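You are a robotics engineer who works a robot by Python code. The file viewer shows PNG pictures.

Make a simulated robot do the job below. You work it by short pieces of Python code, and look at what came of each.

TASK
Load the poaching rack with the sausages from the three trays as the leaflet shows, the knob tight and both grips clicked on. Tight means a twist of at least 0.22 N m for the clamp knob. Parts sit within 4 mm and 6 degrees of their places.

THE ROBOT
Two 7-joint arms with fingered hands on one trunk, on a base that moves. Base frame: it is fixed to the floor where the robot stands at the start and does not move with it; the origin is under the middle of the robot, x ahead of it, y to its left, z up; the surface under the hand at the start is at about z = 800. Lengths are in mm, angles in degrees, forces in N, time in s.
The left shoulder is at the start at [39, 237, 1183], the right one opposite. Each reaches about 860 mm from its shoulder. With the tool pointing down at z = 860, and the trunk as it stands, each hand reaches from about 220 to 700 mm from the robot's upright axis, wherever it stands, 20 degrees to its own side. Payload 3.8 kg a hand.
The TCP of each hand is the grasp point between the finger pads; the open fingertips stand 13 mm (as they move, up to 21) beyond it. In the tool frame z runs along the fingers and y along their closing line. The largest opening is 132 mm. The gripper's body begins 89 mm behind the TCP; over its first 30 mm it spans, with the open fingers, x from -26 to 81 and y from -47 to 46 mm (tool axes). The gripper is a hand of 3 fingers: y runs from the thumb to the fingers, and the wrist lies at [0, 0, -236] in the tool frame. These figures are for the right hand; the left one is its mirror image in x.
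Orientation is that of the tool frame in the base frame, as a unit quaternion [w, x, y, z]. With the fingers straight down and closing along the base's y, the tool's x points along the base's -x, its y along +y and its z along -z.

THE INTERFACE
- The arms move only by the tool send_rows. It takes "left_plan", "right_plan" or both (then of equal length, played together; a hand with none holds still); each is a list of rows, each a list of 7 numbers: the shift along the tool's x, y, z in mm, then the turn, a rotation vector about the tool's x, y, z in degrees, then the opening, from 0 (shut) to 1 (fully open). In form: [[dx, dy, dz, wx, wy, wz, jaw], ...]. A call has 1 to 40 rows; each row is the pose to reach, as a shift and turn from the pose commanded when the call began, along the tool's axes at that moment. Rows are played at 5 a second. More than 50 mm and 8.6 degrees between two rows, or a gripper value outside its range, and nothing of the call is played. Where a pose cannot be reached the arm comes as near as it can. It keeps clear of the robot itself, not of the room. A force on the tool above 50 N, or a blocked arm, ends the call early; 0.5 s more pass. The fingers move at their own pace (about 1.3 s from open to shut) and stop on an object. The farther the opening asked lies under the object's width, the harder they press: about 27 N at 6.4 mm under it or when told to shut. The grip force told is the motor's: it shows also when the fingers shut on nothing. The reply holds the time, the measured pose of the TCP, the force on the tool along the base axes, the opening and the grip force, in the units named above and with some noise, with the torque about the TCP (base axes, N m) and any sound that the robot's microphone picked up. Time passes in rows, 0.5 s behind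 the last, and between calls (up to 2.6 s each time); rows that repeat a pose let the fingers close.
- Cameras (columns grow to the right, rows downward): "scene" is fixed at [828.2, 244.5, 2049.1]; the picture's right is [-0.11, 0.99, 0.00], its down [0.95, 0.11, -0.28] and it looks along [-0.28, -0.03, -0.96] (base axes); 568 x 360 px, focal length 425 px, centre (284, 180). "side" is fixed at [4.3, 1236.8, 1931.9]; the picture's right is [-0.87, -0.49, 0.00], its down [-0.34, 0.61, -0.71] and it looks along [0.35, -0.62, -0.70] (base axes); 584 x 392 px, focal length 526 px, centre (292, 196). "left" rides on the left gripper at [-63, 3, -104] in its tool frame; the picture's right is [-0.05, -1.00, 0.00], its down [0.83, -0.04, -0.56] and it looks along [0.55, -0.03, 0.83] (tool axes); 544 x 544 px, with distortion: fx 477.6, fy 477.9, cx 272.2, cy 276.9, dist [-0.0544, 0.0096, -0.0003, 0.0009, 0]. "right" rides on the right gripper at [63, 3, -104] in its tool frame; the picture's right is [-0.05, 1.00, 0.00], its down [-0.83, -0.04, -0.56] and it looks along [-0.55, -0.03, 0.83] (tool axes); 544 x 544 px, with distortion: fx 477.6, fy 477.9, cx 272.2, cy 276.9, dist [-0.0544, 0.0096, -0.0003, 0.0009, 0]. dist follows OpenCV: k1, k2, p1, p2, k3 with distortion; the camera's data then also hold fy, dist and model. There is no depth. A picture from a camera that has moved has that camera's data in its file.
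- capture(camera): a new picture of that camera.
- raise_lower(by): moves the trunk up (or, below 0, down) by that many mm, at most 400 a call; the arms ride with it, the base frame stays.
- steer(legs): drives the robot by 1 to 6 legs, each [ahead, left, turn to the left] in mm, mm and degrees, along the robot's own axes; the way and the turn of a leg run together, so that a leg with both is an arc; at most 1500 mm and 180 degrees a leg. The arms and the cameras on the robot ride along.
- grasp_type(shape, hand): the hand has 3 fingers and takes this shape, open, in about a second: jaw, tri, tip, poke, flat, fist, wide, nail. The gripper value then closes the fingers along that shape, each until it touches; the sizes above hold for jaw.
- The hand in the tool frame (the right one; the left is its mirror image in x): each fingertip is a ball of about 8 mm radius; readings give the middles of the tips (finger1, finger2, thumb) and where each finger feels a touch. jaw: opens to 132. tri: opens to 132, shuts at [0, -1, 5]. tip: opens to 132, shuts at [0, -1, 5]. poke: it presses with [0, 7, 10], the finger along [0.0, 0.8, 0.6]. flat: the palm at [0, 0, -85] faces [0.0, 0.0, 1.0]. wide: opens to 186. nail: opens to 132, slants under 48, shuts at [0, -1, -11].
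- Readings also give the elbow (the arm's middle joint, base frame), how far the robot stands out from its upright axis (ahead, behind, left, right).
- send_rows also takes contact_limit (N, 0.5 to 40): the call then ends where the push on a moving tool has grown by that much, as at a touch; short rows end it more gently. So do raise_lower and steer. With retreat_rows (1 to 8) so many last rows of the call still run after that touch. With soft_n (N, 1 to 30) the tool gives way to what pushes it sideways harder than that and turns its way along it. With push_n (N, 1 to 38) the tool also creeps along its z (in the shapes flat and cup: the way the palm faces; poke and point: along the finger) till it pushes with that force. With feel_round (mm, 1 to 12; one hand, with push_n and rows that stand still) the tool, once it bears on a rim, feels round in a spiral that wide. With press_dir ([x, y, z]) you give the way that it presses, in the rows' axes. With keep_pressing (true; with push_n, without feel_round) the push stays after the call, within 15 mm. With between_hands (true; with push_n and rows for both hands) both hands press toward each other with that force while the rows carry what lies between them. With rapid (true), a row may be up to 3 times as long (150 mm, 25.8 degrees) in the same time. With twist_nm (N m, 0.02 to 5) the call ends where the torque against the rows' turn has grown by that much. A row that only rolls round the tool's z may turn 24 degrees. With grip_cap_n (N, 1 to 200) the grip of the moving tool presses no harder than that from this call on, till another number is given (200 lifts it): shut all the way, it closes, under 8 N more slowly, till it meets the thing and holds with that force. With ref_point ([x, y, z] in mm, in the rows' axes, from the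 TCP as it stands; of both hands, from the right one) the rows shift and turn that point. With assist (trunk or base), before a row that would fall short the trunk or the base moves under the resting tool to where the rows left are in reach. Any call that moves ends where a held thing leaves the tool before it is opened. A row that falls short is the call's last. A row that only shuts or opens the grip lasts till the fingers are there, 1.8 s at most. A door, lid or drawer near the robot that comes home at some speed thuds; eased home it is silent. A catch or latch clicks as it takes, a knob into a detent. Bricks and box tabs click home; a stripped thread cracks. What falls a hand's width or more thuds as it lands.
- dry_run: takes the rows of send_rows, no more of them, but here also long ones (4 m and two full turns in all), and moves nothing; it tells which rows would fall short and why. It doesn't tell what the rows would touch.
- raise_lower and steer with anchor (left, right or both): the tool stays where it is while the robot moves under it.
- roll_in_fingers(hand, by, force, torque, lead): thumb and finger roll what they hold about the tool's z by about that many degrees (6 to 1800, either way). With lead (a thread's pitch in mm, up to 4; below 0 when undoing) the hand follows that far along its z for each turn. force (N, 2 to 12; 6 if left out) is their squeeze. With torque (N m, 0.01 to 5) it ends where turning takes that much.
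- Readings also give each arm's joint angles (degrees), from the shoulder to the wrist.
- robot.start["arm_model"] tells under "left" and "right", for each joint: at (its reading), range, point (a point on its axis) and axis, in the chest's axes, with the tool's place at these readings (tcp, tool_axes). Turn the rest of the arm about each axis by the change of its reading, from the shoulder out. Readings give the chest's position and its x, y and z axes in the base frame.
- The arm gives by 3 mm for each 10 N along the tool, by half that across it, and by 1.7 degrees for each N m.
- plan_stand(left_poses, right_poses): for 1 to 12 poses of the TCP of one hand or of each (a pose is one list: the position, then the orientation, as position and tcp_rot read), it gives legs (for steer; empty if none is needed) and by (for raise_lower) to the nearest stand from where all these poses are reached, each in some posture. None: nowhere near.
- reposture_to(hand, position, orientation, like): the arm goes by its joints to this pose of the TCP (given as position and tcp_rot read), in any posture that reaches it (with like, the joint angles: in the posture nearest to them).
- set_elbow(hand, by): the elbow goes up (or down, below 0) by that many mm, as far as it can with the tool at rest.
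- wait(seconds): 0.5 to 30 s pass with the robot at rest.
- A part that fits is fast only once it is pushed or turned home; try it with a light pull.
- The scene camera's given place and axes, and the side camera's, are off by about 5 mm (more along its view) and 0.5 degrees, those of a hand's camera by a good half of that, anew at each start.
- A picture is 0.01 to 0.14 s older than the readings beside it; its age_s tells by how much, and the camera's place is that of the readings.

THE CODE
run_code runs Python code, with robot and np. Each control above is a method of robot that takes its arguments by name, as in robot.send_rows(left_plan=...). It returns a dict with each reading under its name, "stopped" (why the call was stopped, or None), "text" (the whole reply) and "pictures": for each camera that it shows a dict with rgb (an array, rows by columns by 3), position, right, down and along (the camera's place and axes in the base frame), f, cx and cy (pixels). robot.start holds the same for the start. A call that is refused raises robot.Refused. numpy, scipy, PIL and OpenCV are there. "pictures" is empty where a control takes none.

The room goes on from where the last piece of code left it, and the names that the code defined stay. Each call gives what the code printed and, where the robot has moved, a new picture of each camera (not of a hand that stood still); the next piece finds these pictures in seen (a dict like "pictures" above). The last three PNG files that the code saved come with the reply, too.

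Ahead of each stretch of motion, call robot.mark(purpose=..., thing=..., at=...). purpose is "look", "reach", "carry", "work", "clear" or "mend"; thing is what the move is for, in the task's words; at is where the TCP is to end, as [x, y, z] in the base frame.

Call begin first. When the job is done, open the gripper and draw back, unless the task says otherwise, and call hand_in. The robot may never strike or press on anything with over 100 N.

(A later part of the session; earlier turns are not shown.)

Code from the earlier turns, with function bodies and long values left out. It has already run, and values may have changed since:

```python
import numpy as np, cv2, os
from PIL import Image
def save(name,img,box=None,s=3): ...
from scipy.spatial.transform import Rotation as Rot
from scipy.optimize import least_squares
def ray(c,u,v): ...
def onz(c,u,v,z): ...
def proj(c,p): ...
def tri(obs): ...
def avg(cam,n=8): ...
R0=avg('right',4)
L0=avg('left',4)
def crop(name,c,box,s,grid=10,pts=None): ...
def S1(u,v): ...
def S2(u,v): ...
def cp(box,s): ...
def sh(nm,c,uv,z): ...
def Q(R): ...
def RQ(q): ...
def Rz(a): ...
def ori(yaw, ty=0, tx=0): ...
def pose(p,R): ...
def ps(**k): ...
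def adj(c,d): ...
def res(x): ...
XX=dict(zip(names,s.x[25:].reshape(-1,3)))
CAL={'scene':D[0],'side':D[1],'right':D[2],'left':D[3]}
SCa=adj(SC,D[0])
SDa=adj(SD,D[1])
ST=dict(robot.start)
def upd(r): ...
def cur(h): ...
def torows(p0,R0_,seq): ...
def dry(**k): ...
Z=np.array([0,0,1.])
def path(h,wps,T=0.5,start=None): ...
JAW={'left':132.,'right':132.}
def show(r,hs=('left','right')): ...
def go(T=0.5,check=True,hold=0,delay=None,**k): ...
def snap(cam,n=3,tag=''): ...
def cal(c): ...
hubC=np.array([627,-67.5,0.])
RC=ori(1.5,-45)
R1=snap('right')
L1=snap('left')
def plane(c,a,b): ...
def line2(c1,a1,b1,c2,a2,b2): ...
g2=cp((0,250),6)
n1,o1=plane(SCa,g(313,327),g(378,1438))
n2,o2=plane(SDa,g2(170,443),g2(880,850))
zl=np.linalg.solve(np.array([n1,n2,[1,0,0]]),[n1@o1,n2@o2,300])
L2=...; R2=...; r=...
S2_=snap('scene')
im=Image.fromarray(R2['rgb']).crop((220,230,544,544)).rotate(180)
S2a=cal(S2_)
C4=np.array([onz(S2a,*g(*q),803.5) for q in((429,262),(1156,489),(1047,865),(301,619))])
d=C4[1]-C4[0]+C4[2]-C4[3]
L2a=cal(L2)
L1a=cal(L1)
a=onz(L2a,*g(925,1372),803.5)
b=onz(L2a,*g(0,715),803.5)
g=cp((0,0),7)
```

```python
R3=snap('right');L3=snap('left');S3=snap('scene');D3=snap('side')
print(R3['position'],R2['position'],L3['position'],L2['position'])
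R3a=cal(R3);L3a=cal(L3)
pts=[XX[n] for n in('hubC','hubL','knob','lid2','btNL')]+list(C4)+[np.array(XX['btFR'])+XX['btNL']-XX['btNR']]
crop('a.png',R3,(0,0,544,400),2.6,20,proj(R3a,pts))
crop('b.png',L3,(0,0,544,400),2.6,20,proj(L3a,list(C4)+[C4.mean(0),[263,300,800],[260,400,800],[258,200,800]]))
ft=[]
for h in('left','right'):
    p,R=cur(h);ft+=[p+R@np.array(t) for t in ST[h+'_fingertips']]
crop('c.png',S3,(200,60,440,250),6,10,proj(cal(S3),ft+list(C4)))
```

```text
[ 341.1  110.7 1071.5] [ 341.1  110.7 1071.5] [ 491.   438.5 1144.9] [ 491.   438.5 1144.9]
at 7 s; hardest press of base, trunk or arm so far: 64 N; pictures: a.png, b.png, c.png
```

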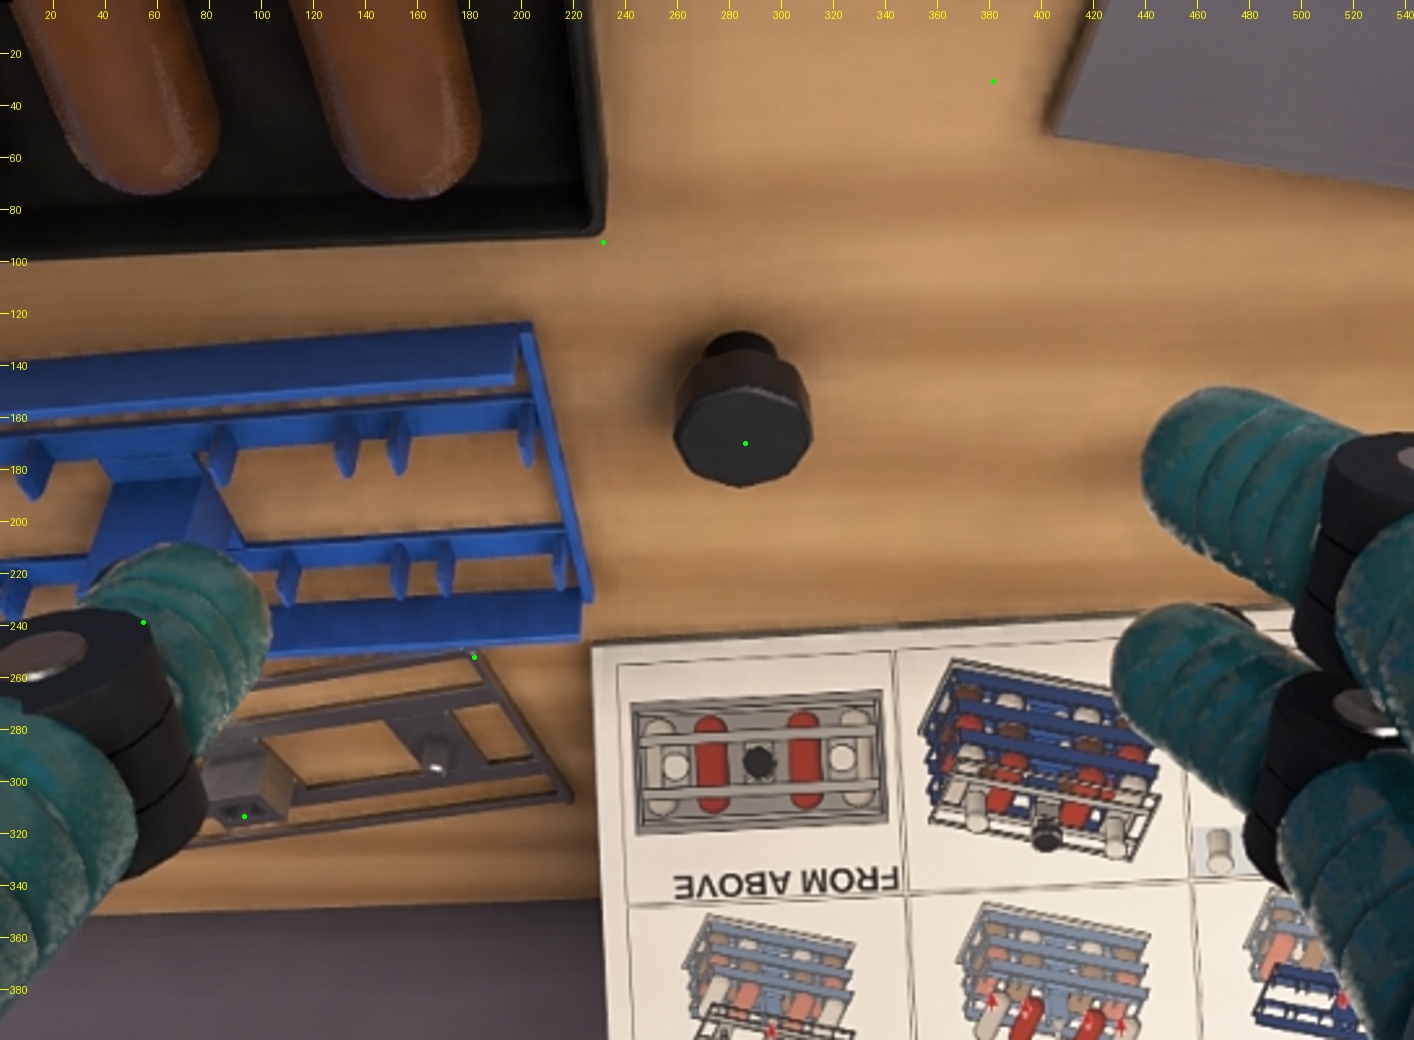

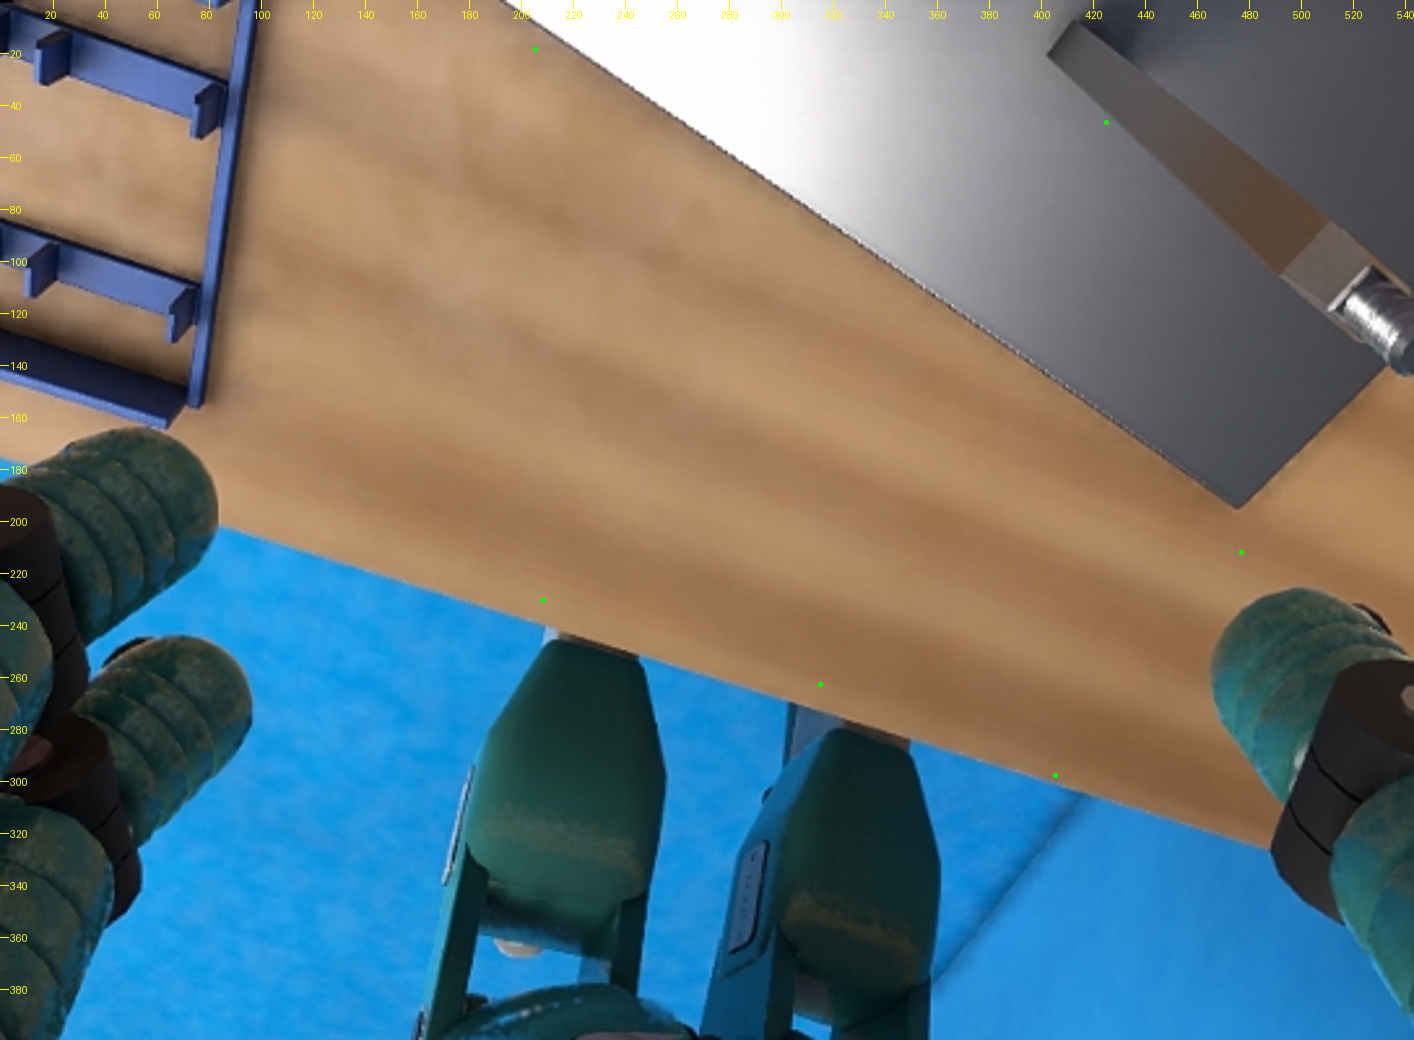

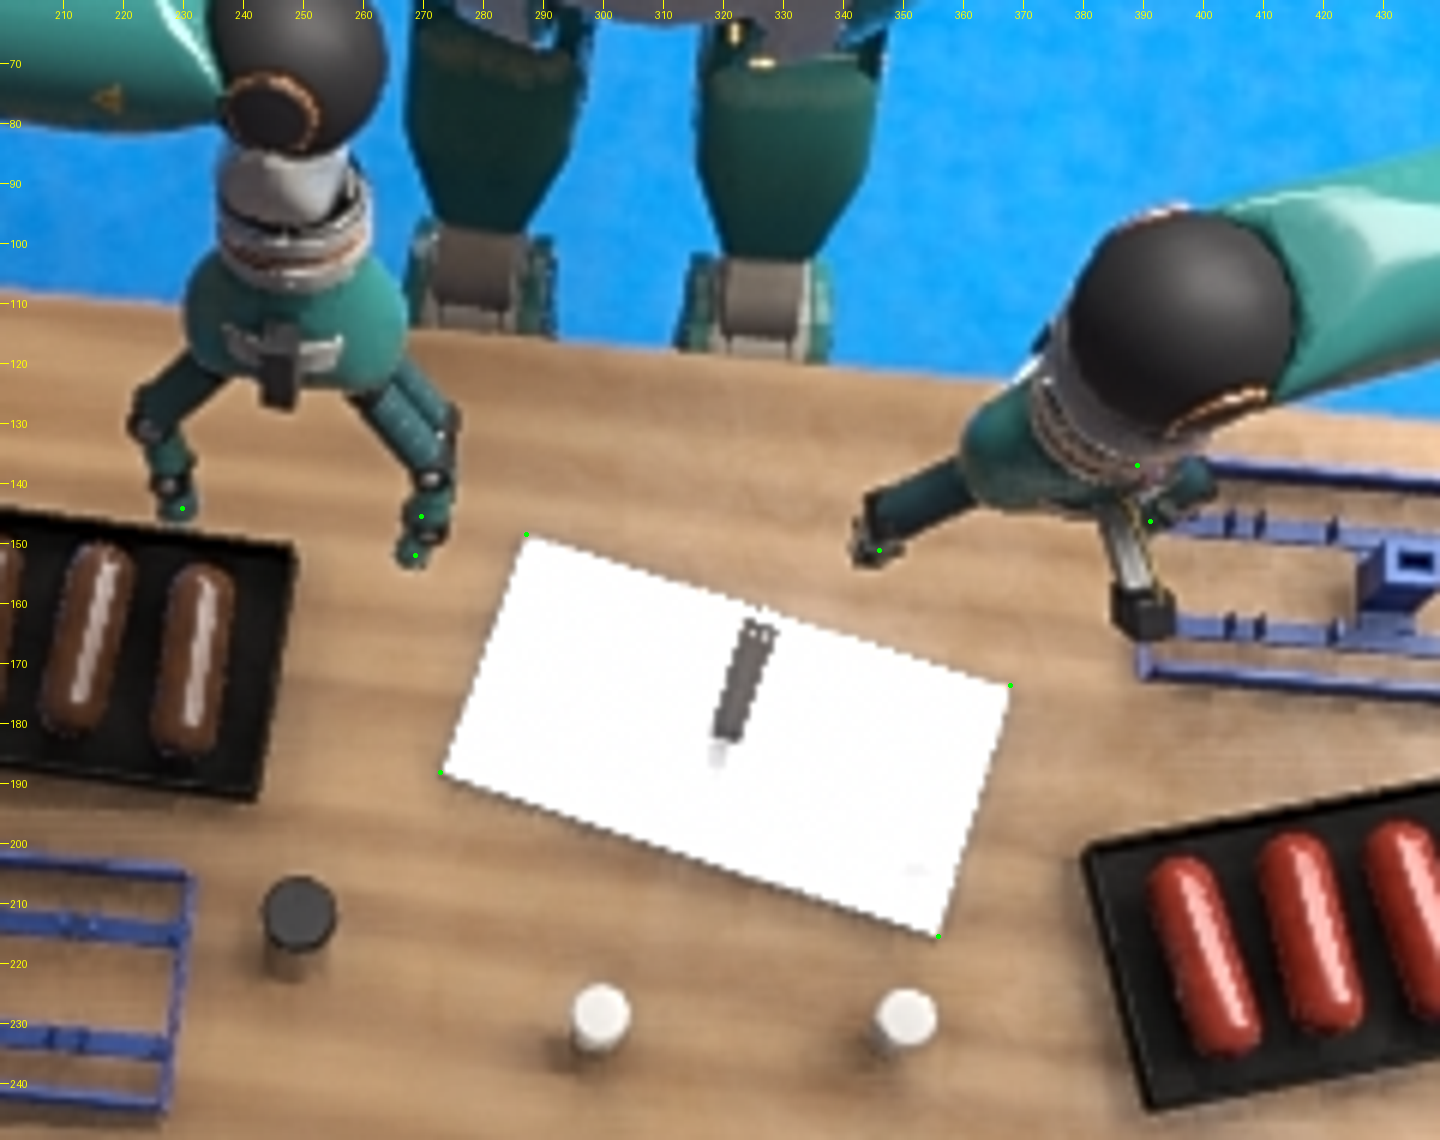

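```python
for cam in('scene','side','left','right'):
    rr=robot.capture(camera=cam);print(cam,rr['pictures'][cam]['age_s'],rr.get('clock'))
D3a=cal(D3)
PL=np.array([468.7,324.8,803.5]);yw=-10.8
C5=[PL+Rz(yw)@np.array([a*66.6,b*128.8,0]) for a,b in((-1,-1),(-1,1),(1,1),(1,-1))]
crop('a.png',D3,(240,150,400,270),9,10,proj(D3a,list(C4)))
crop('b.png',D3,(240,150,400,270),9,10,proj(D3a,C5))
print(onz(R3a,1054/2.6,135/2.6,803.5),onz(R3a,1414/2.6,190/2.6,803.5),C5)
```

```text
scene 0.106 None
side 0.089 None
left 0.04 None
right 0.015 None
[511.08801348 187.24067507 803.5       ] [528.22636152 279.14607662 803.5       ] [array([379.14495578, 210.76099766, 803.5       ]), array([427.41438242, 463.79819345, 803.5       ]), array([558.25504422, 438.83900234, 803.5       ]), array([509.98561758, 185.80180655, 803.5       ])]
at 7 s; hardest press of base, trunk or arm so far: 64 N; pictures: a.png, b.png
```

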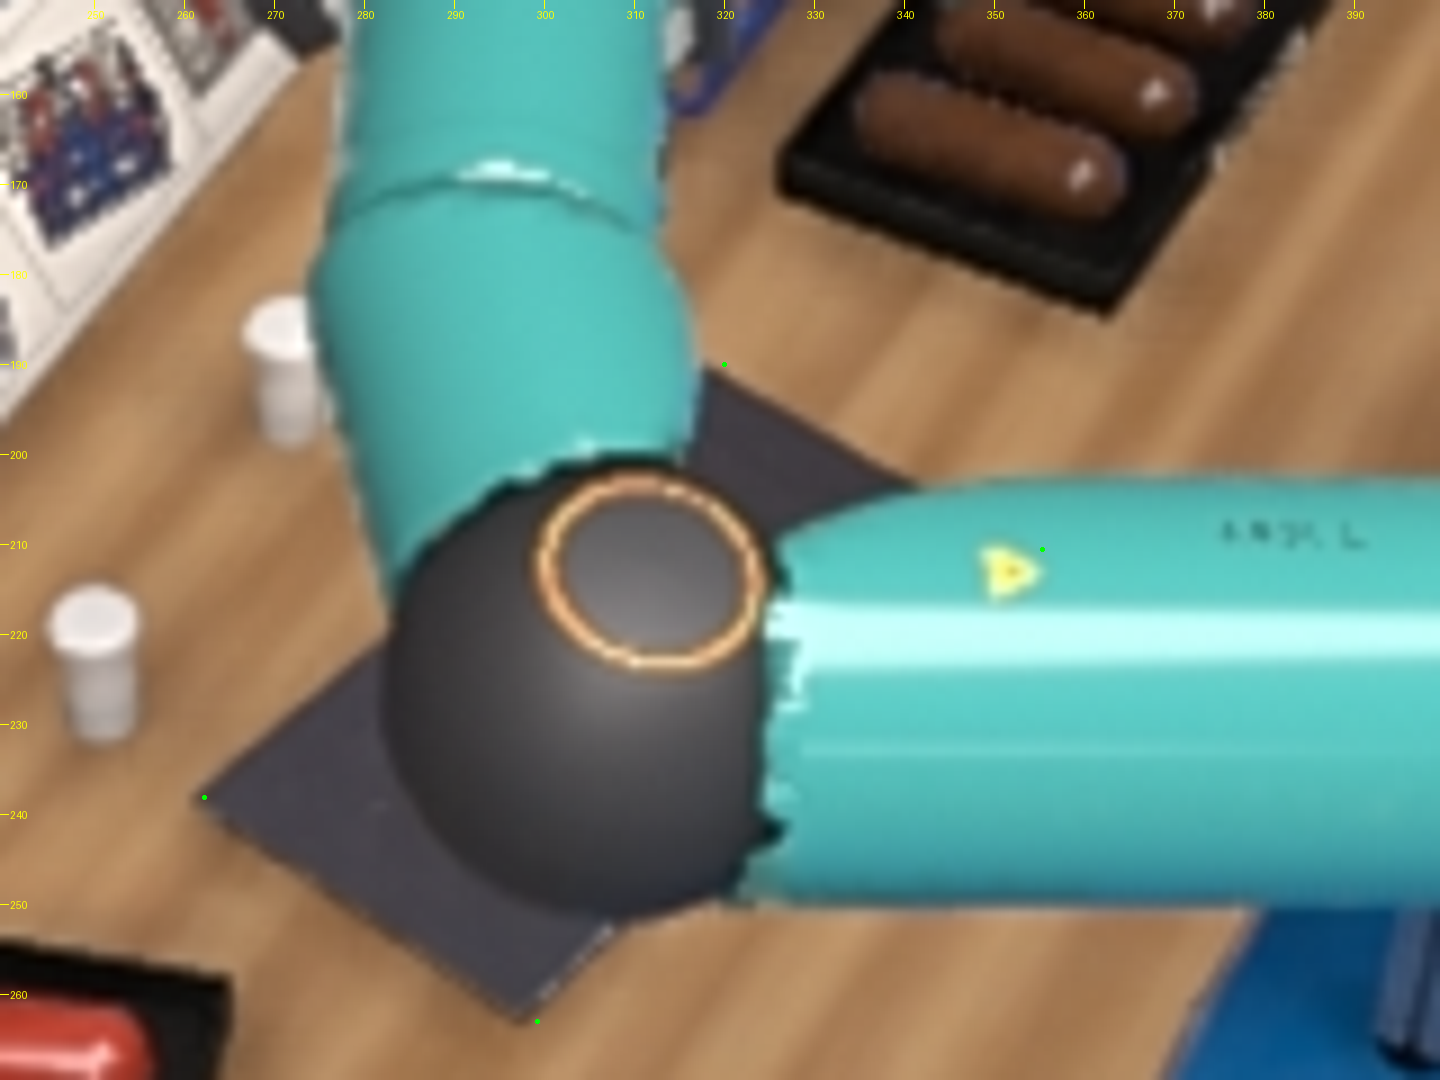

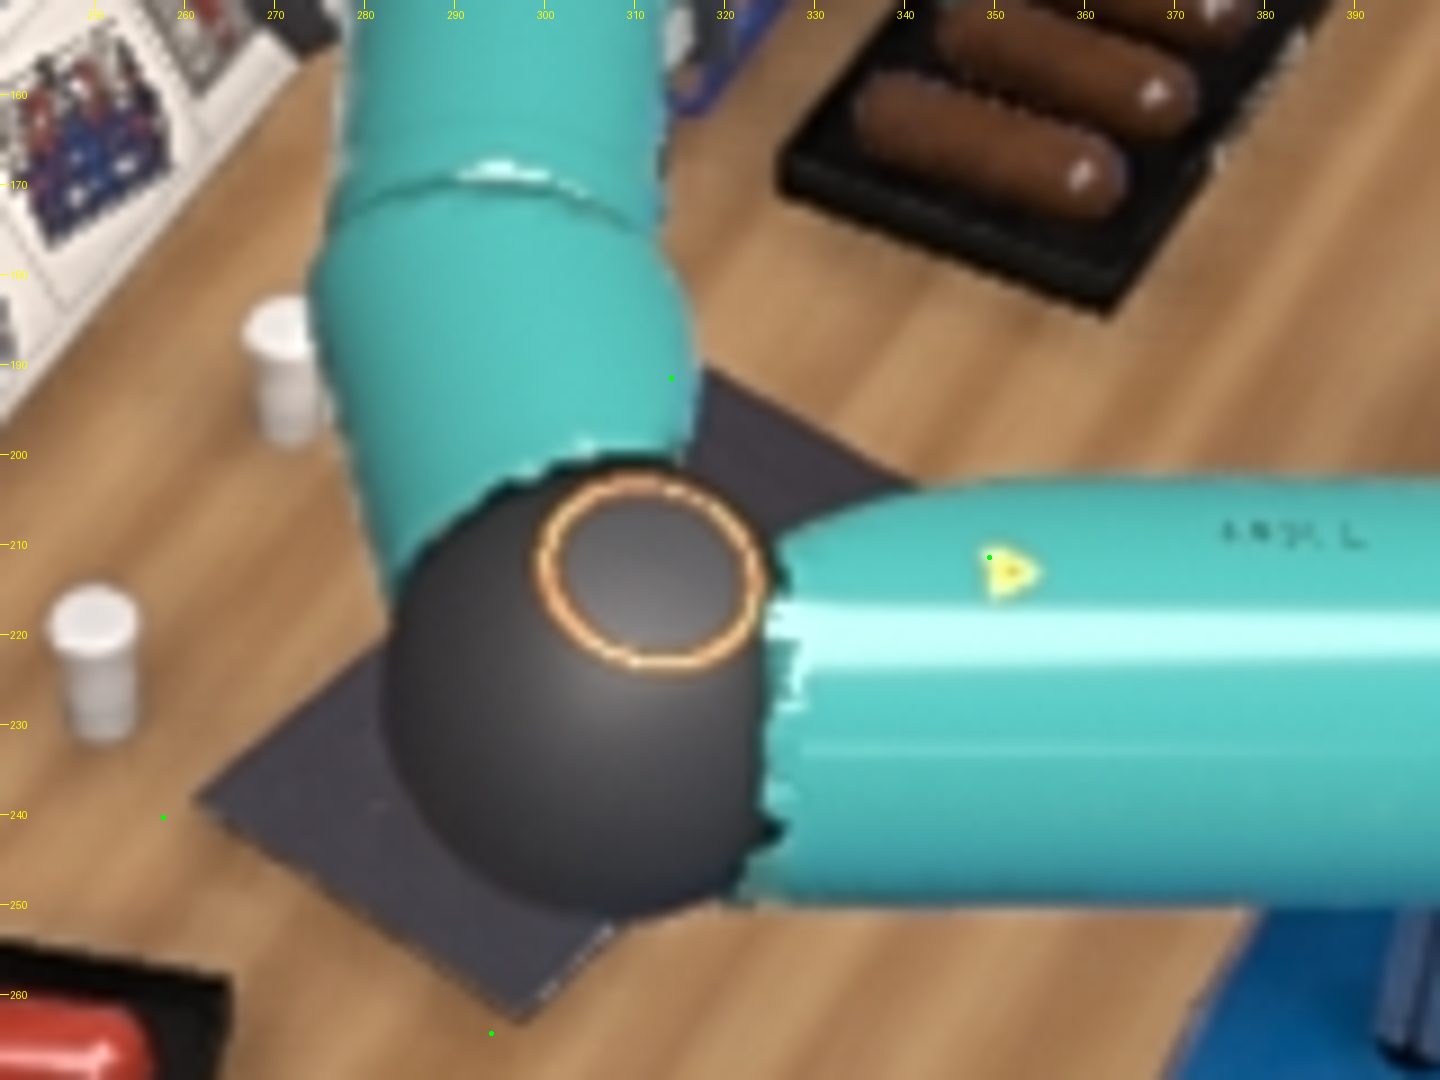

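```python
JAW['left']=99.5;JAW['right']=86.8
PC=np.array([470.,326,0]);YAW=-10.7
U=Rz(YAW)@np.array([0,1.,0]); V=Rz(YAW)@np.array([1.,0,0])
pre=hubC+830*Z-RC[:,2]*70
robot.mark(purpose='reach',thing='first blue tier',at=pre.tolist())
r=go(right=[(pre+np.array([-35,15,45]),RC,72),(pre,RC,70,150)],left=[(PC+245*U+1065*Z-np.array([30,78,0]),ori(YAW+90,35),70)])
print(r['right_elbow'],r['right_fingertips'],r['left_fingertips'])
R4=snap('right');L4=snap('left');S4=snap('scene')
```

```text
rows 11
t 9.5 stopped: None
left [485.9, 490.5, 1063.7] F [0.2, -0.3, -0.6] M [0.01, -0.01, -0.02] w 69.5 g 0.0 q [80.0, 76.0, -55.0, 83.0, -53.0, 89.0, 18.0]
right [575.2, -65.7, 882.1] F [0.5, 0.2, -0.1] M [0.02, -0.02, -0.02] w 70.2 g 0.1 q [64.0, 75.0, -70.0, 111.0, 33.0, -50.0, -16.0]
   left joints allow a turn about the tool's z of : [200.0, -160.0]
   right joints allow a turn about the tool's z of : [300.0, -210.0]
   hardest press of base, trunk or arm so far : 64 N
   stops so far : 1
[213.1, -275.0, 1143.4] [[11.8, 43.6, 5.3], [-12.0, 43.4, 5.2], [0.2, -43.4, 3.6]] [[-11.7, 42.8, 4.9], [12.4, 43.1, 5.1], [-0.5, -43.6, 3.8]]
at 9 s; hardest press of base, trunk or arm so far: 64 N; pictures: scene, right, left, side
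```

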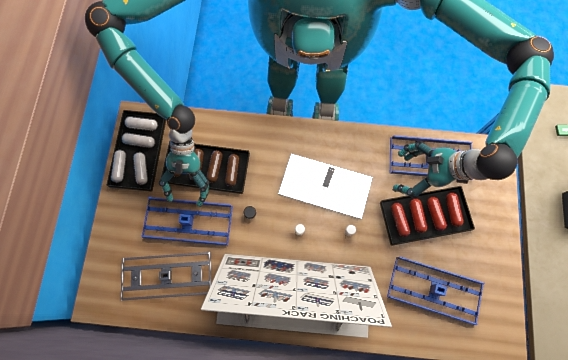

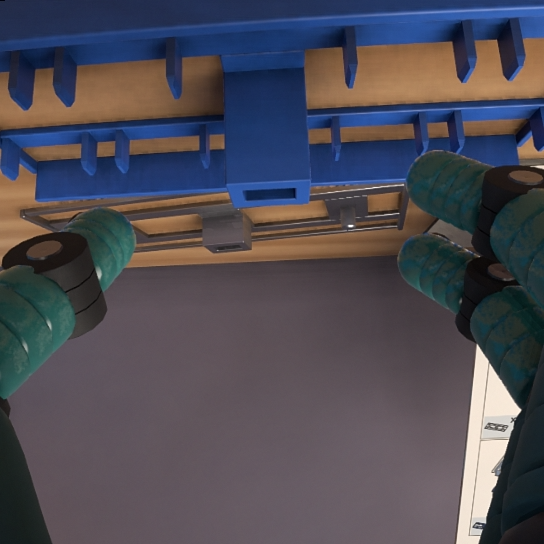

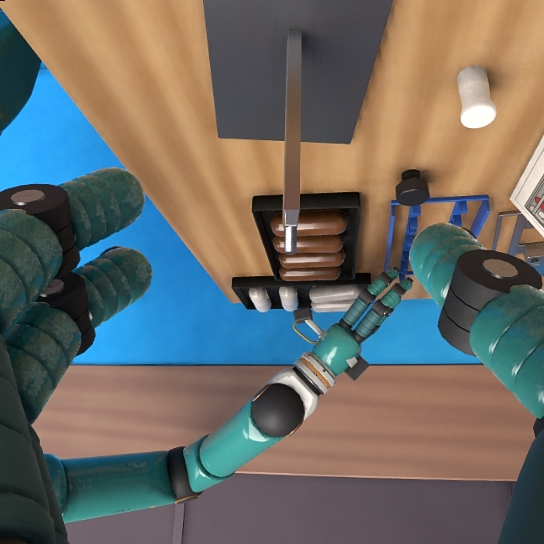

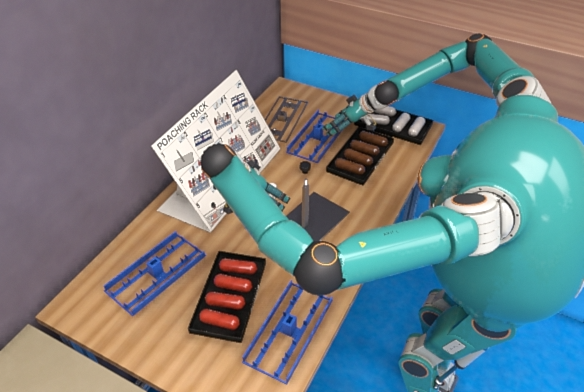

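```python
crop('a.png',R4,(150,20,380,270),6,20)
crop('b.png',R1,(170,90,544,340),4,20)
crop('c.png',L4,(190,0,400,270),5.5,20)
def camM(c):
    M=np.array([c['right'],c['down'],c['along']],float).T;U_,_,Vt=np.linalg.svd(M);return U_@Vt
MOUNT={}
for h,c in(('right',R0),('left',L0)):
    p=np.array(robot.start[h+'_position']);R=RQ(robot.start[h+'_tcp_rot'])
    MOUNT[h]=(R.T@(c['position']-p),R.T@camM(c));print(MOUNT[h][0],MOUNT[h][1].T.round(4))
def tcp_of(c):
    t,M=MOUNT[c['name']];R=camM(c)@M.T;return c['position']-R@t,R
for c,Rt in((R4,RC),(L4,ori(YAW+90,35)),(R3,RC),(L3,RC)):
    p,R=tcp_of(c);print(p.round(1),np.degrees(Rot.from_matrix(R@Rt.T).as_rotvec()).round(2))
print(pre,PC+245*U+1065*Z-np.array([30,78,0]))
```

```text
[  62.49307481    3.6        -103.52519307] [[-0.0538  0.9986 -0.0014]
 [-0.8312 -0.0455 -0.554 ]
 [-0.5533 -0.0286  0.8325]]
[ -63.19026802    2.59026802 -104.93198054] [[-0.0529 -0.9986  0.0012]
 [ 0.8318 -0.0447 -0.5532]
 [ 0.5525 -0.0283  0.833 ]]
[575.9 -66.4 881.3] [ 0.12 -0.12 -0.14]
[ 484.8  490.6 1062.8] [-0.36 -0.18 -0.08]
[ 439.5  107.6 1001.1] [-0.83 21.71 -0.99]
[ 423.7  410.2 1046.5] [-10.08  49.66  16.47]
[577.51948687 -68.79569284 879.49747468] [ 485.48832077  488.74013515 1065.        ]
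at 9 s; hardest press of base, trunk or arm so far: 64 N; pictures: a.png, b.png, c.png
```

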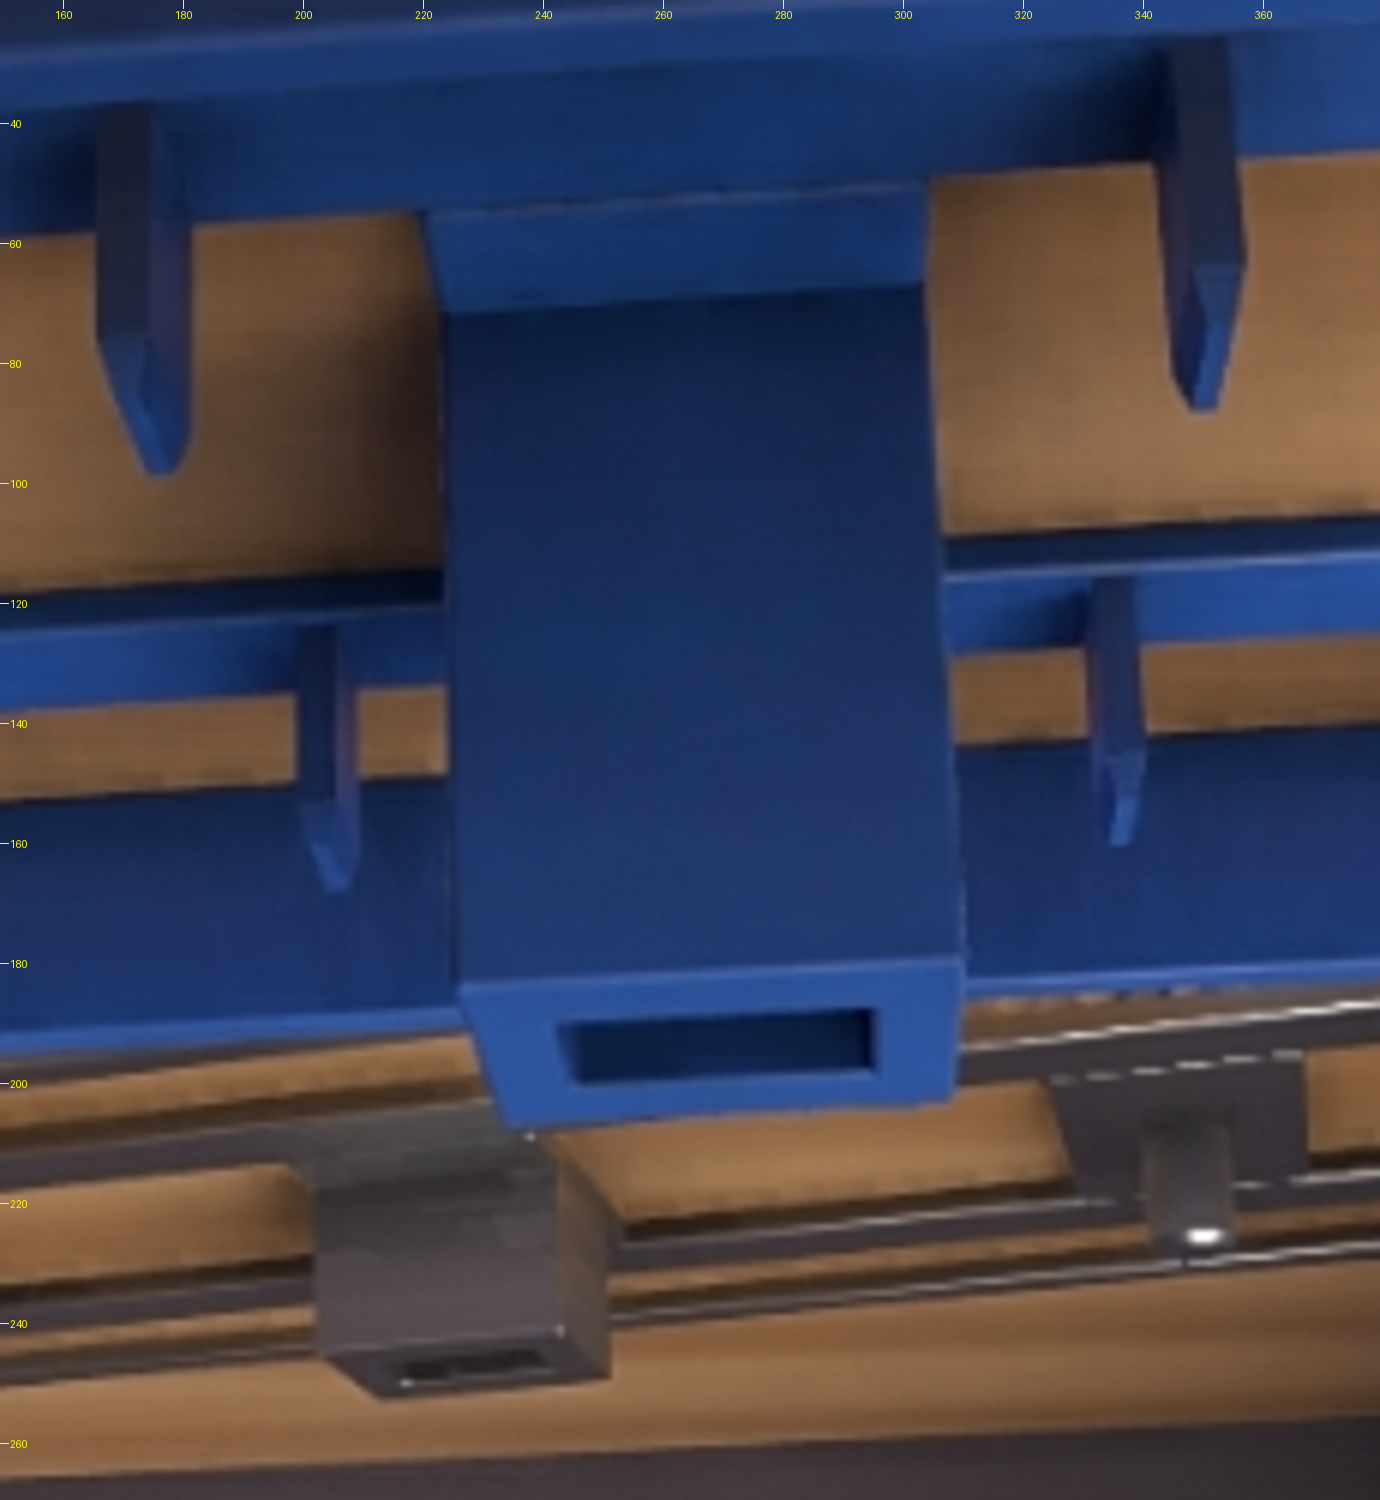

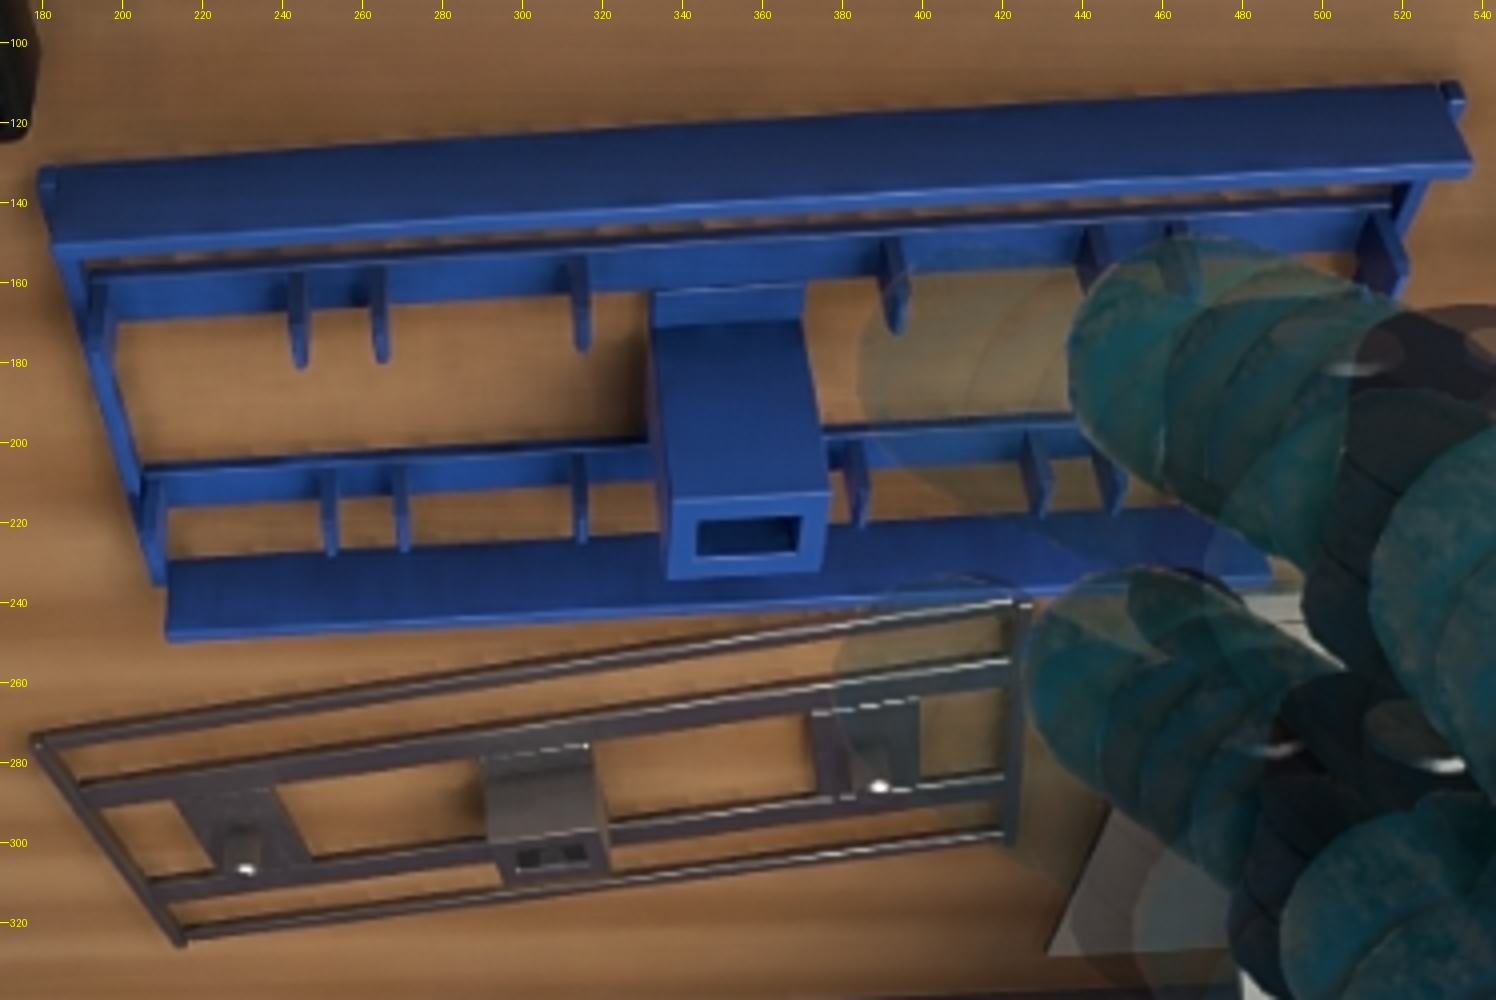

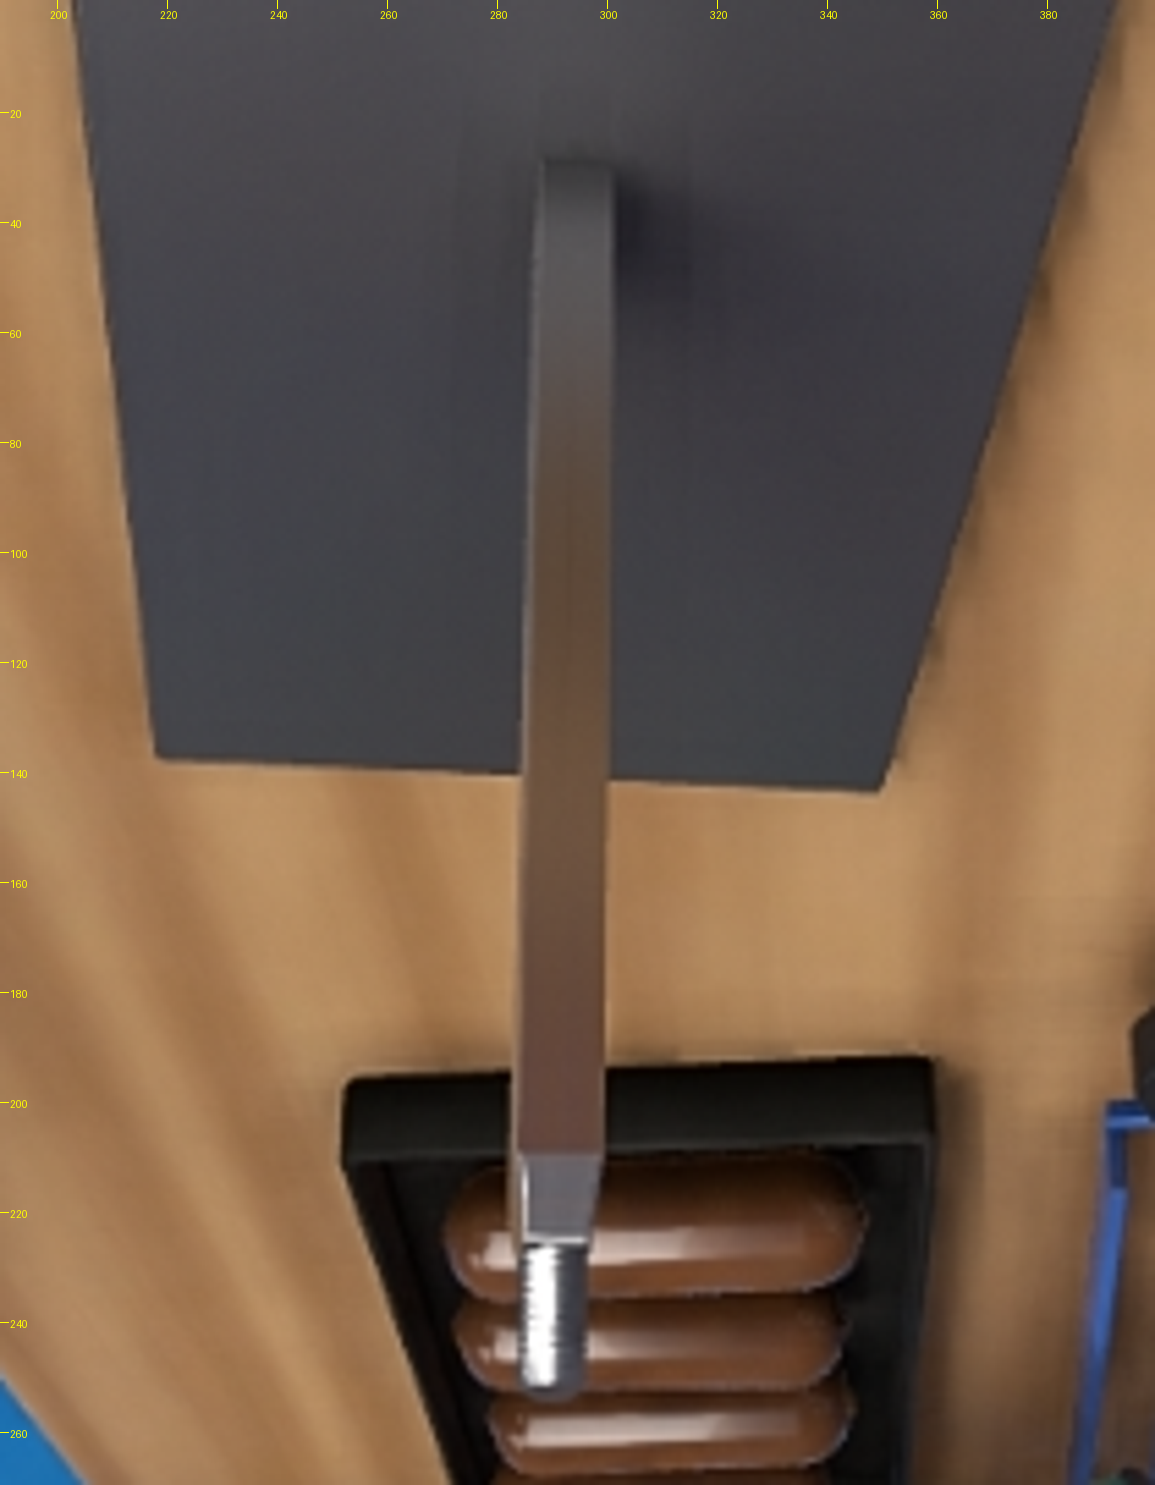

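```python
for h,sg in(('right',1),('left',-1)):
    M=np.array([[-0.0533*sg,0.9986*sg,0],[-0.8315*sg,-0.0451,-0.5536],[-0.5529*sg,-0.0285,0.8327]]).T
    U_,_,Vt=np.linalg.svd(M);MOUNT[h]=(np.array([62.9*sg,3.1,-104.2]),U_@Vt)
c4=cp((150,20),6);c1=cp((170,90),4);c0=cp((220,290),5);c3=cp((0,0),2.6)
sg4=((-1,-1),(1,-1),(1,1),(-1,1))
TO=[]
def addq(c,f,kind,pts,sgs=sg4):
    for q,s_ in zip(pts,sgs): TO.append((c,kind,s_,f(*q)))
addq(R4,c4,'top',[(460,987),(964,959),(952,1101),(508,1130)]);addq(R4,c4,'hole',[(557,1023),(878,1007),(877,1070),(575,1086)]);addq(R4,c4,'base',[(443,314),(923,283)])
addq(R1,c1,'top',[(672,497),(831,491),(820,571),(668,579)]);addq(R1,c1,'hole',[(696,521),(803,515),(797,552),(695,557)]);addq(R1,c1,'base',[(657,327),(802,319)])
addq(R1,c1,'wall',[(53,246),(1473,163),(1272,578),(166,641)]);addq(R1,c1,'wallb',[(57,167),(1437,85)])
addq(R0,c0,'top',[(756,481),(911,472),(907,558),(754,568)]);addq(R0,c0,'hole',[(780,505),(886,498),(884,535),(780,542)]);addq(R0,c0,'base',[(725,321),(866,314)])
addq(R0,c0,'wall',[(172,241),(1476,157),(1367,578),(227,647)]);addq(R0,c0,'wallb',[(172,172),(1440,89)])
addq(R3,c3,'wall',[(516,377),(581,639)],((1,-1),(1,1)));addq(R3,c3,'wallb',[(517,324)],((1,-1),))
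addq(R4,c4,'lid',[(316,1355),(560,1331),(611,1379),(379,1400)]);addq(R1,c1,'lid',[(491,841),(598,827),(610,872),(503,886)]);addq(R0,c0,'lid',[(553,893),(675,877),(686,937),(567,952)])
def res(x):
    d=x[:6];cx_,cy_,yw,z0,a,b,H,ha,hb,hz,wl,wv,wh,lx,ly,lyw,la,lb,lh=x[6:];r=[]
    for c,k,(su,sv),uv in TO:
        loc={'top':(b,a,H),'hole':(hb,ha,H),'base':(b,a,hz),'wall':(wv,wl,wh),'wallb':(wv,wl,0),'lid':(lb,la,lh)}[k]
        o,y_=((lx,ly,z0),lyw) if k=='lid' else((cx_,cy_,z0),yw)
        r+=list((proj(adj(c,d),np.array(o)+Rz(y_)@np.array([sv*loc[0],su*loc[1],loc[2]]))[0]-uv)/.4)
    return np.r_[r,d/(2,2,2,.3,.3,.3),(z0-800)/2]
s=least_squares(res,np.r_[CAL['right'],627,-67,1.5,800,14.5,12,46,10,5,4,122,58,21,789,-99,10,14.5,12,23],loss='soft_l1')
print(s.x.round(2),np.sqrt(np.mean(s.fun**2)));print(np.sqrt(np.diag(np.linalg.inv(s.jac.T@s.jac))).round(2))
dR=s.x[:6].copy();TF=s.x.copy()
def ball(c,p,rad=8,n=24):
    o=np.array(c['position']);d=p-o;d/=np.linalg.norm(d);a=np.cross(d,[0.3,0.2,1]);a/=np.linalg.norm(a);b=np.cross(d,a)
    return proj(c,[p+rad*(a*np.cos(t)+b*np.sin(t)) for t in np.linspace(0,2*np.pi,n,endpoint=False)])
def tips(c,d,h):
    p,R=tcp_of(c);return np.concatenate([ball(adj(c,d),p+R@np.array(t)) for t in ST[h+'_fingertips']])
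crop('a.png',R4,(40,130,500,320),3.3,20,tips(R4,dR,'right'))
crop('b.png',L4,(60,140,520,330),3.3,20,tips(L4,CAL['left'],'left'))
print(tcp_of(R4)[0],tcp_of(L4)[0])
```

```text
[-4.2600e+00 -9.1000e-01  1.6690e+01 -2.4400e+00  2.7000e-01  2.7000e-01
  6.4560e+02 -6.9740e+01  1.5900e+00  8.0099e+02  1.4620e+01  1.2940e+01
  4.6860e+01  9.7300e+00  5.7400e+00  3.8800e+00  1.2241e+02  5.9910e+01
  2.0270e+01  8.0727e+02 -1.0196e+02  8.6900e+00  1.4470e+01  1.3220e+01
  3.0120e+01] 2.5150977250700146
[7.09 1.61 1.76 0.28 0.04 0.05 2.37 7.1  0.11 1.24 0.11 0.27 0.62 0.09
 0.25 0.58 0.27 0.46 0.56 2.53 7.11 0.65 0.17 0.4  0.86]
[576.67264024 -65.77876407 881.19998937] [ 488.63294583  490.79627636 1063.07312143]
at 9 s; hardest press of base, trunk or arm so far: 64 N; pictures: a.png, b.png
```

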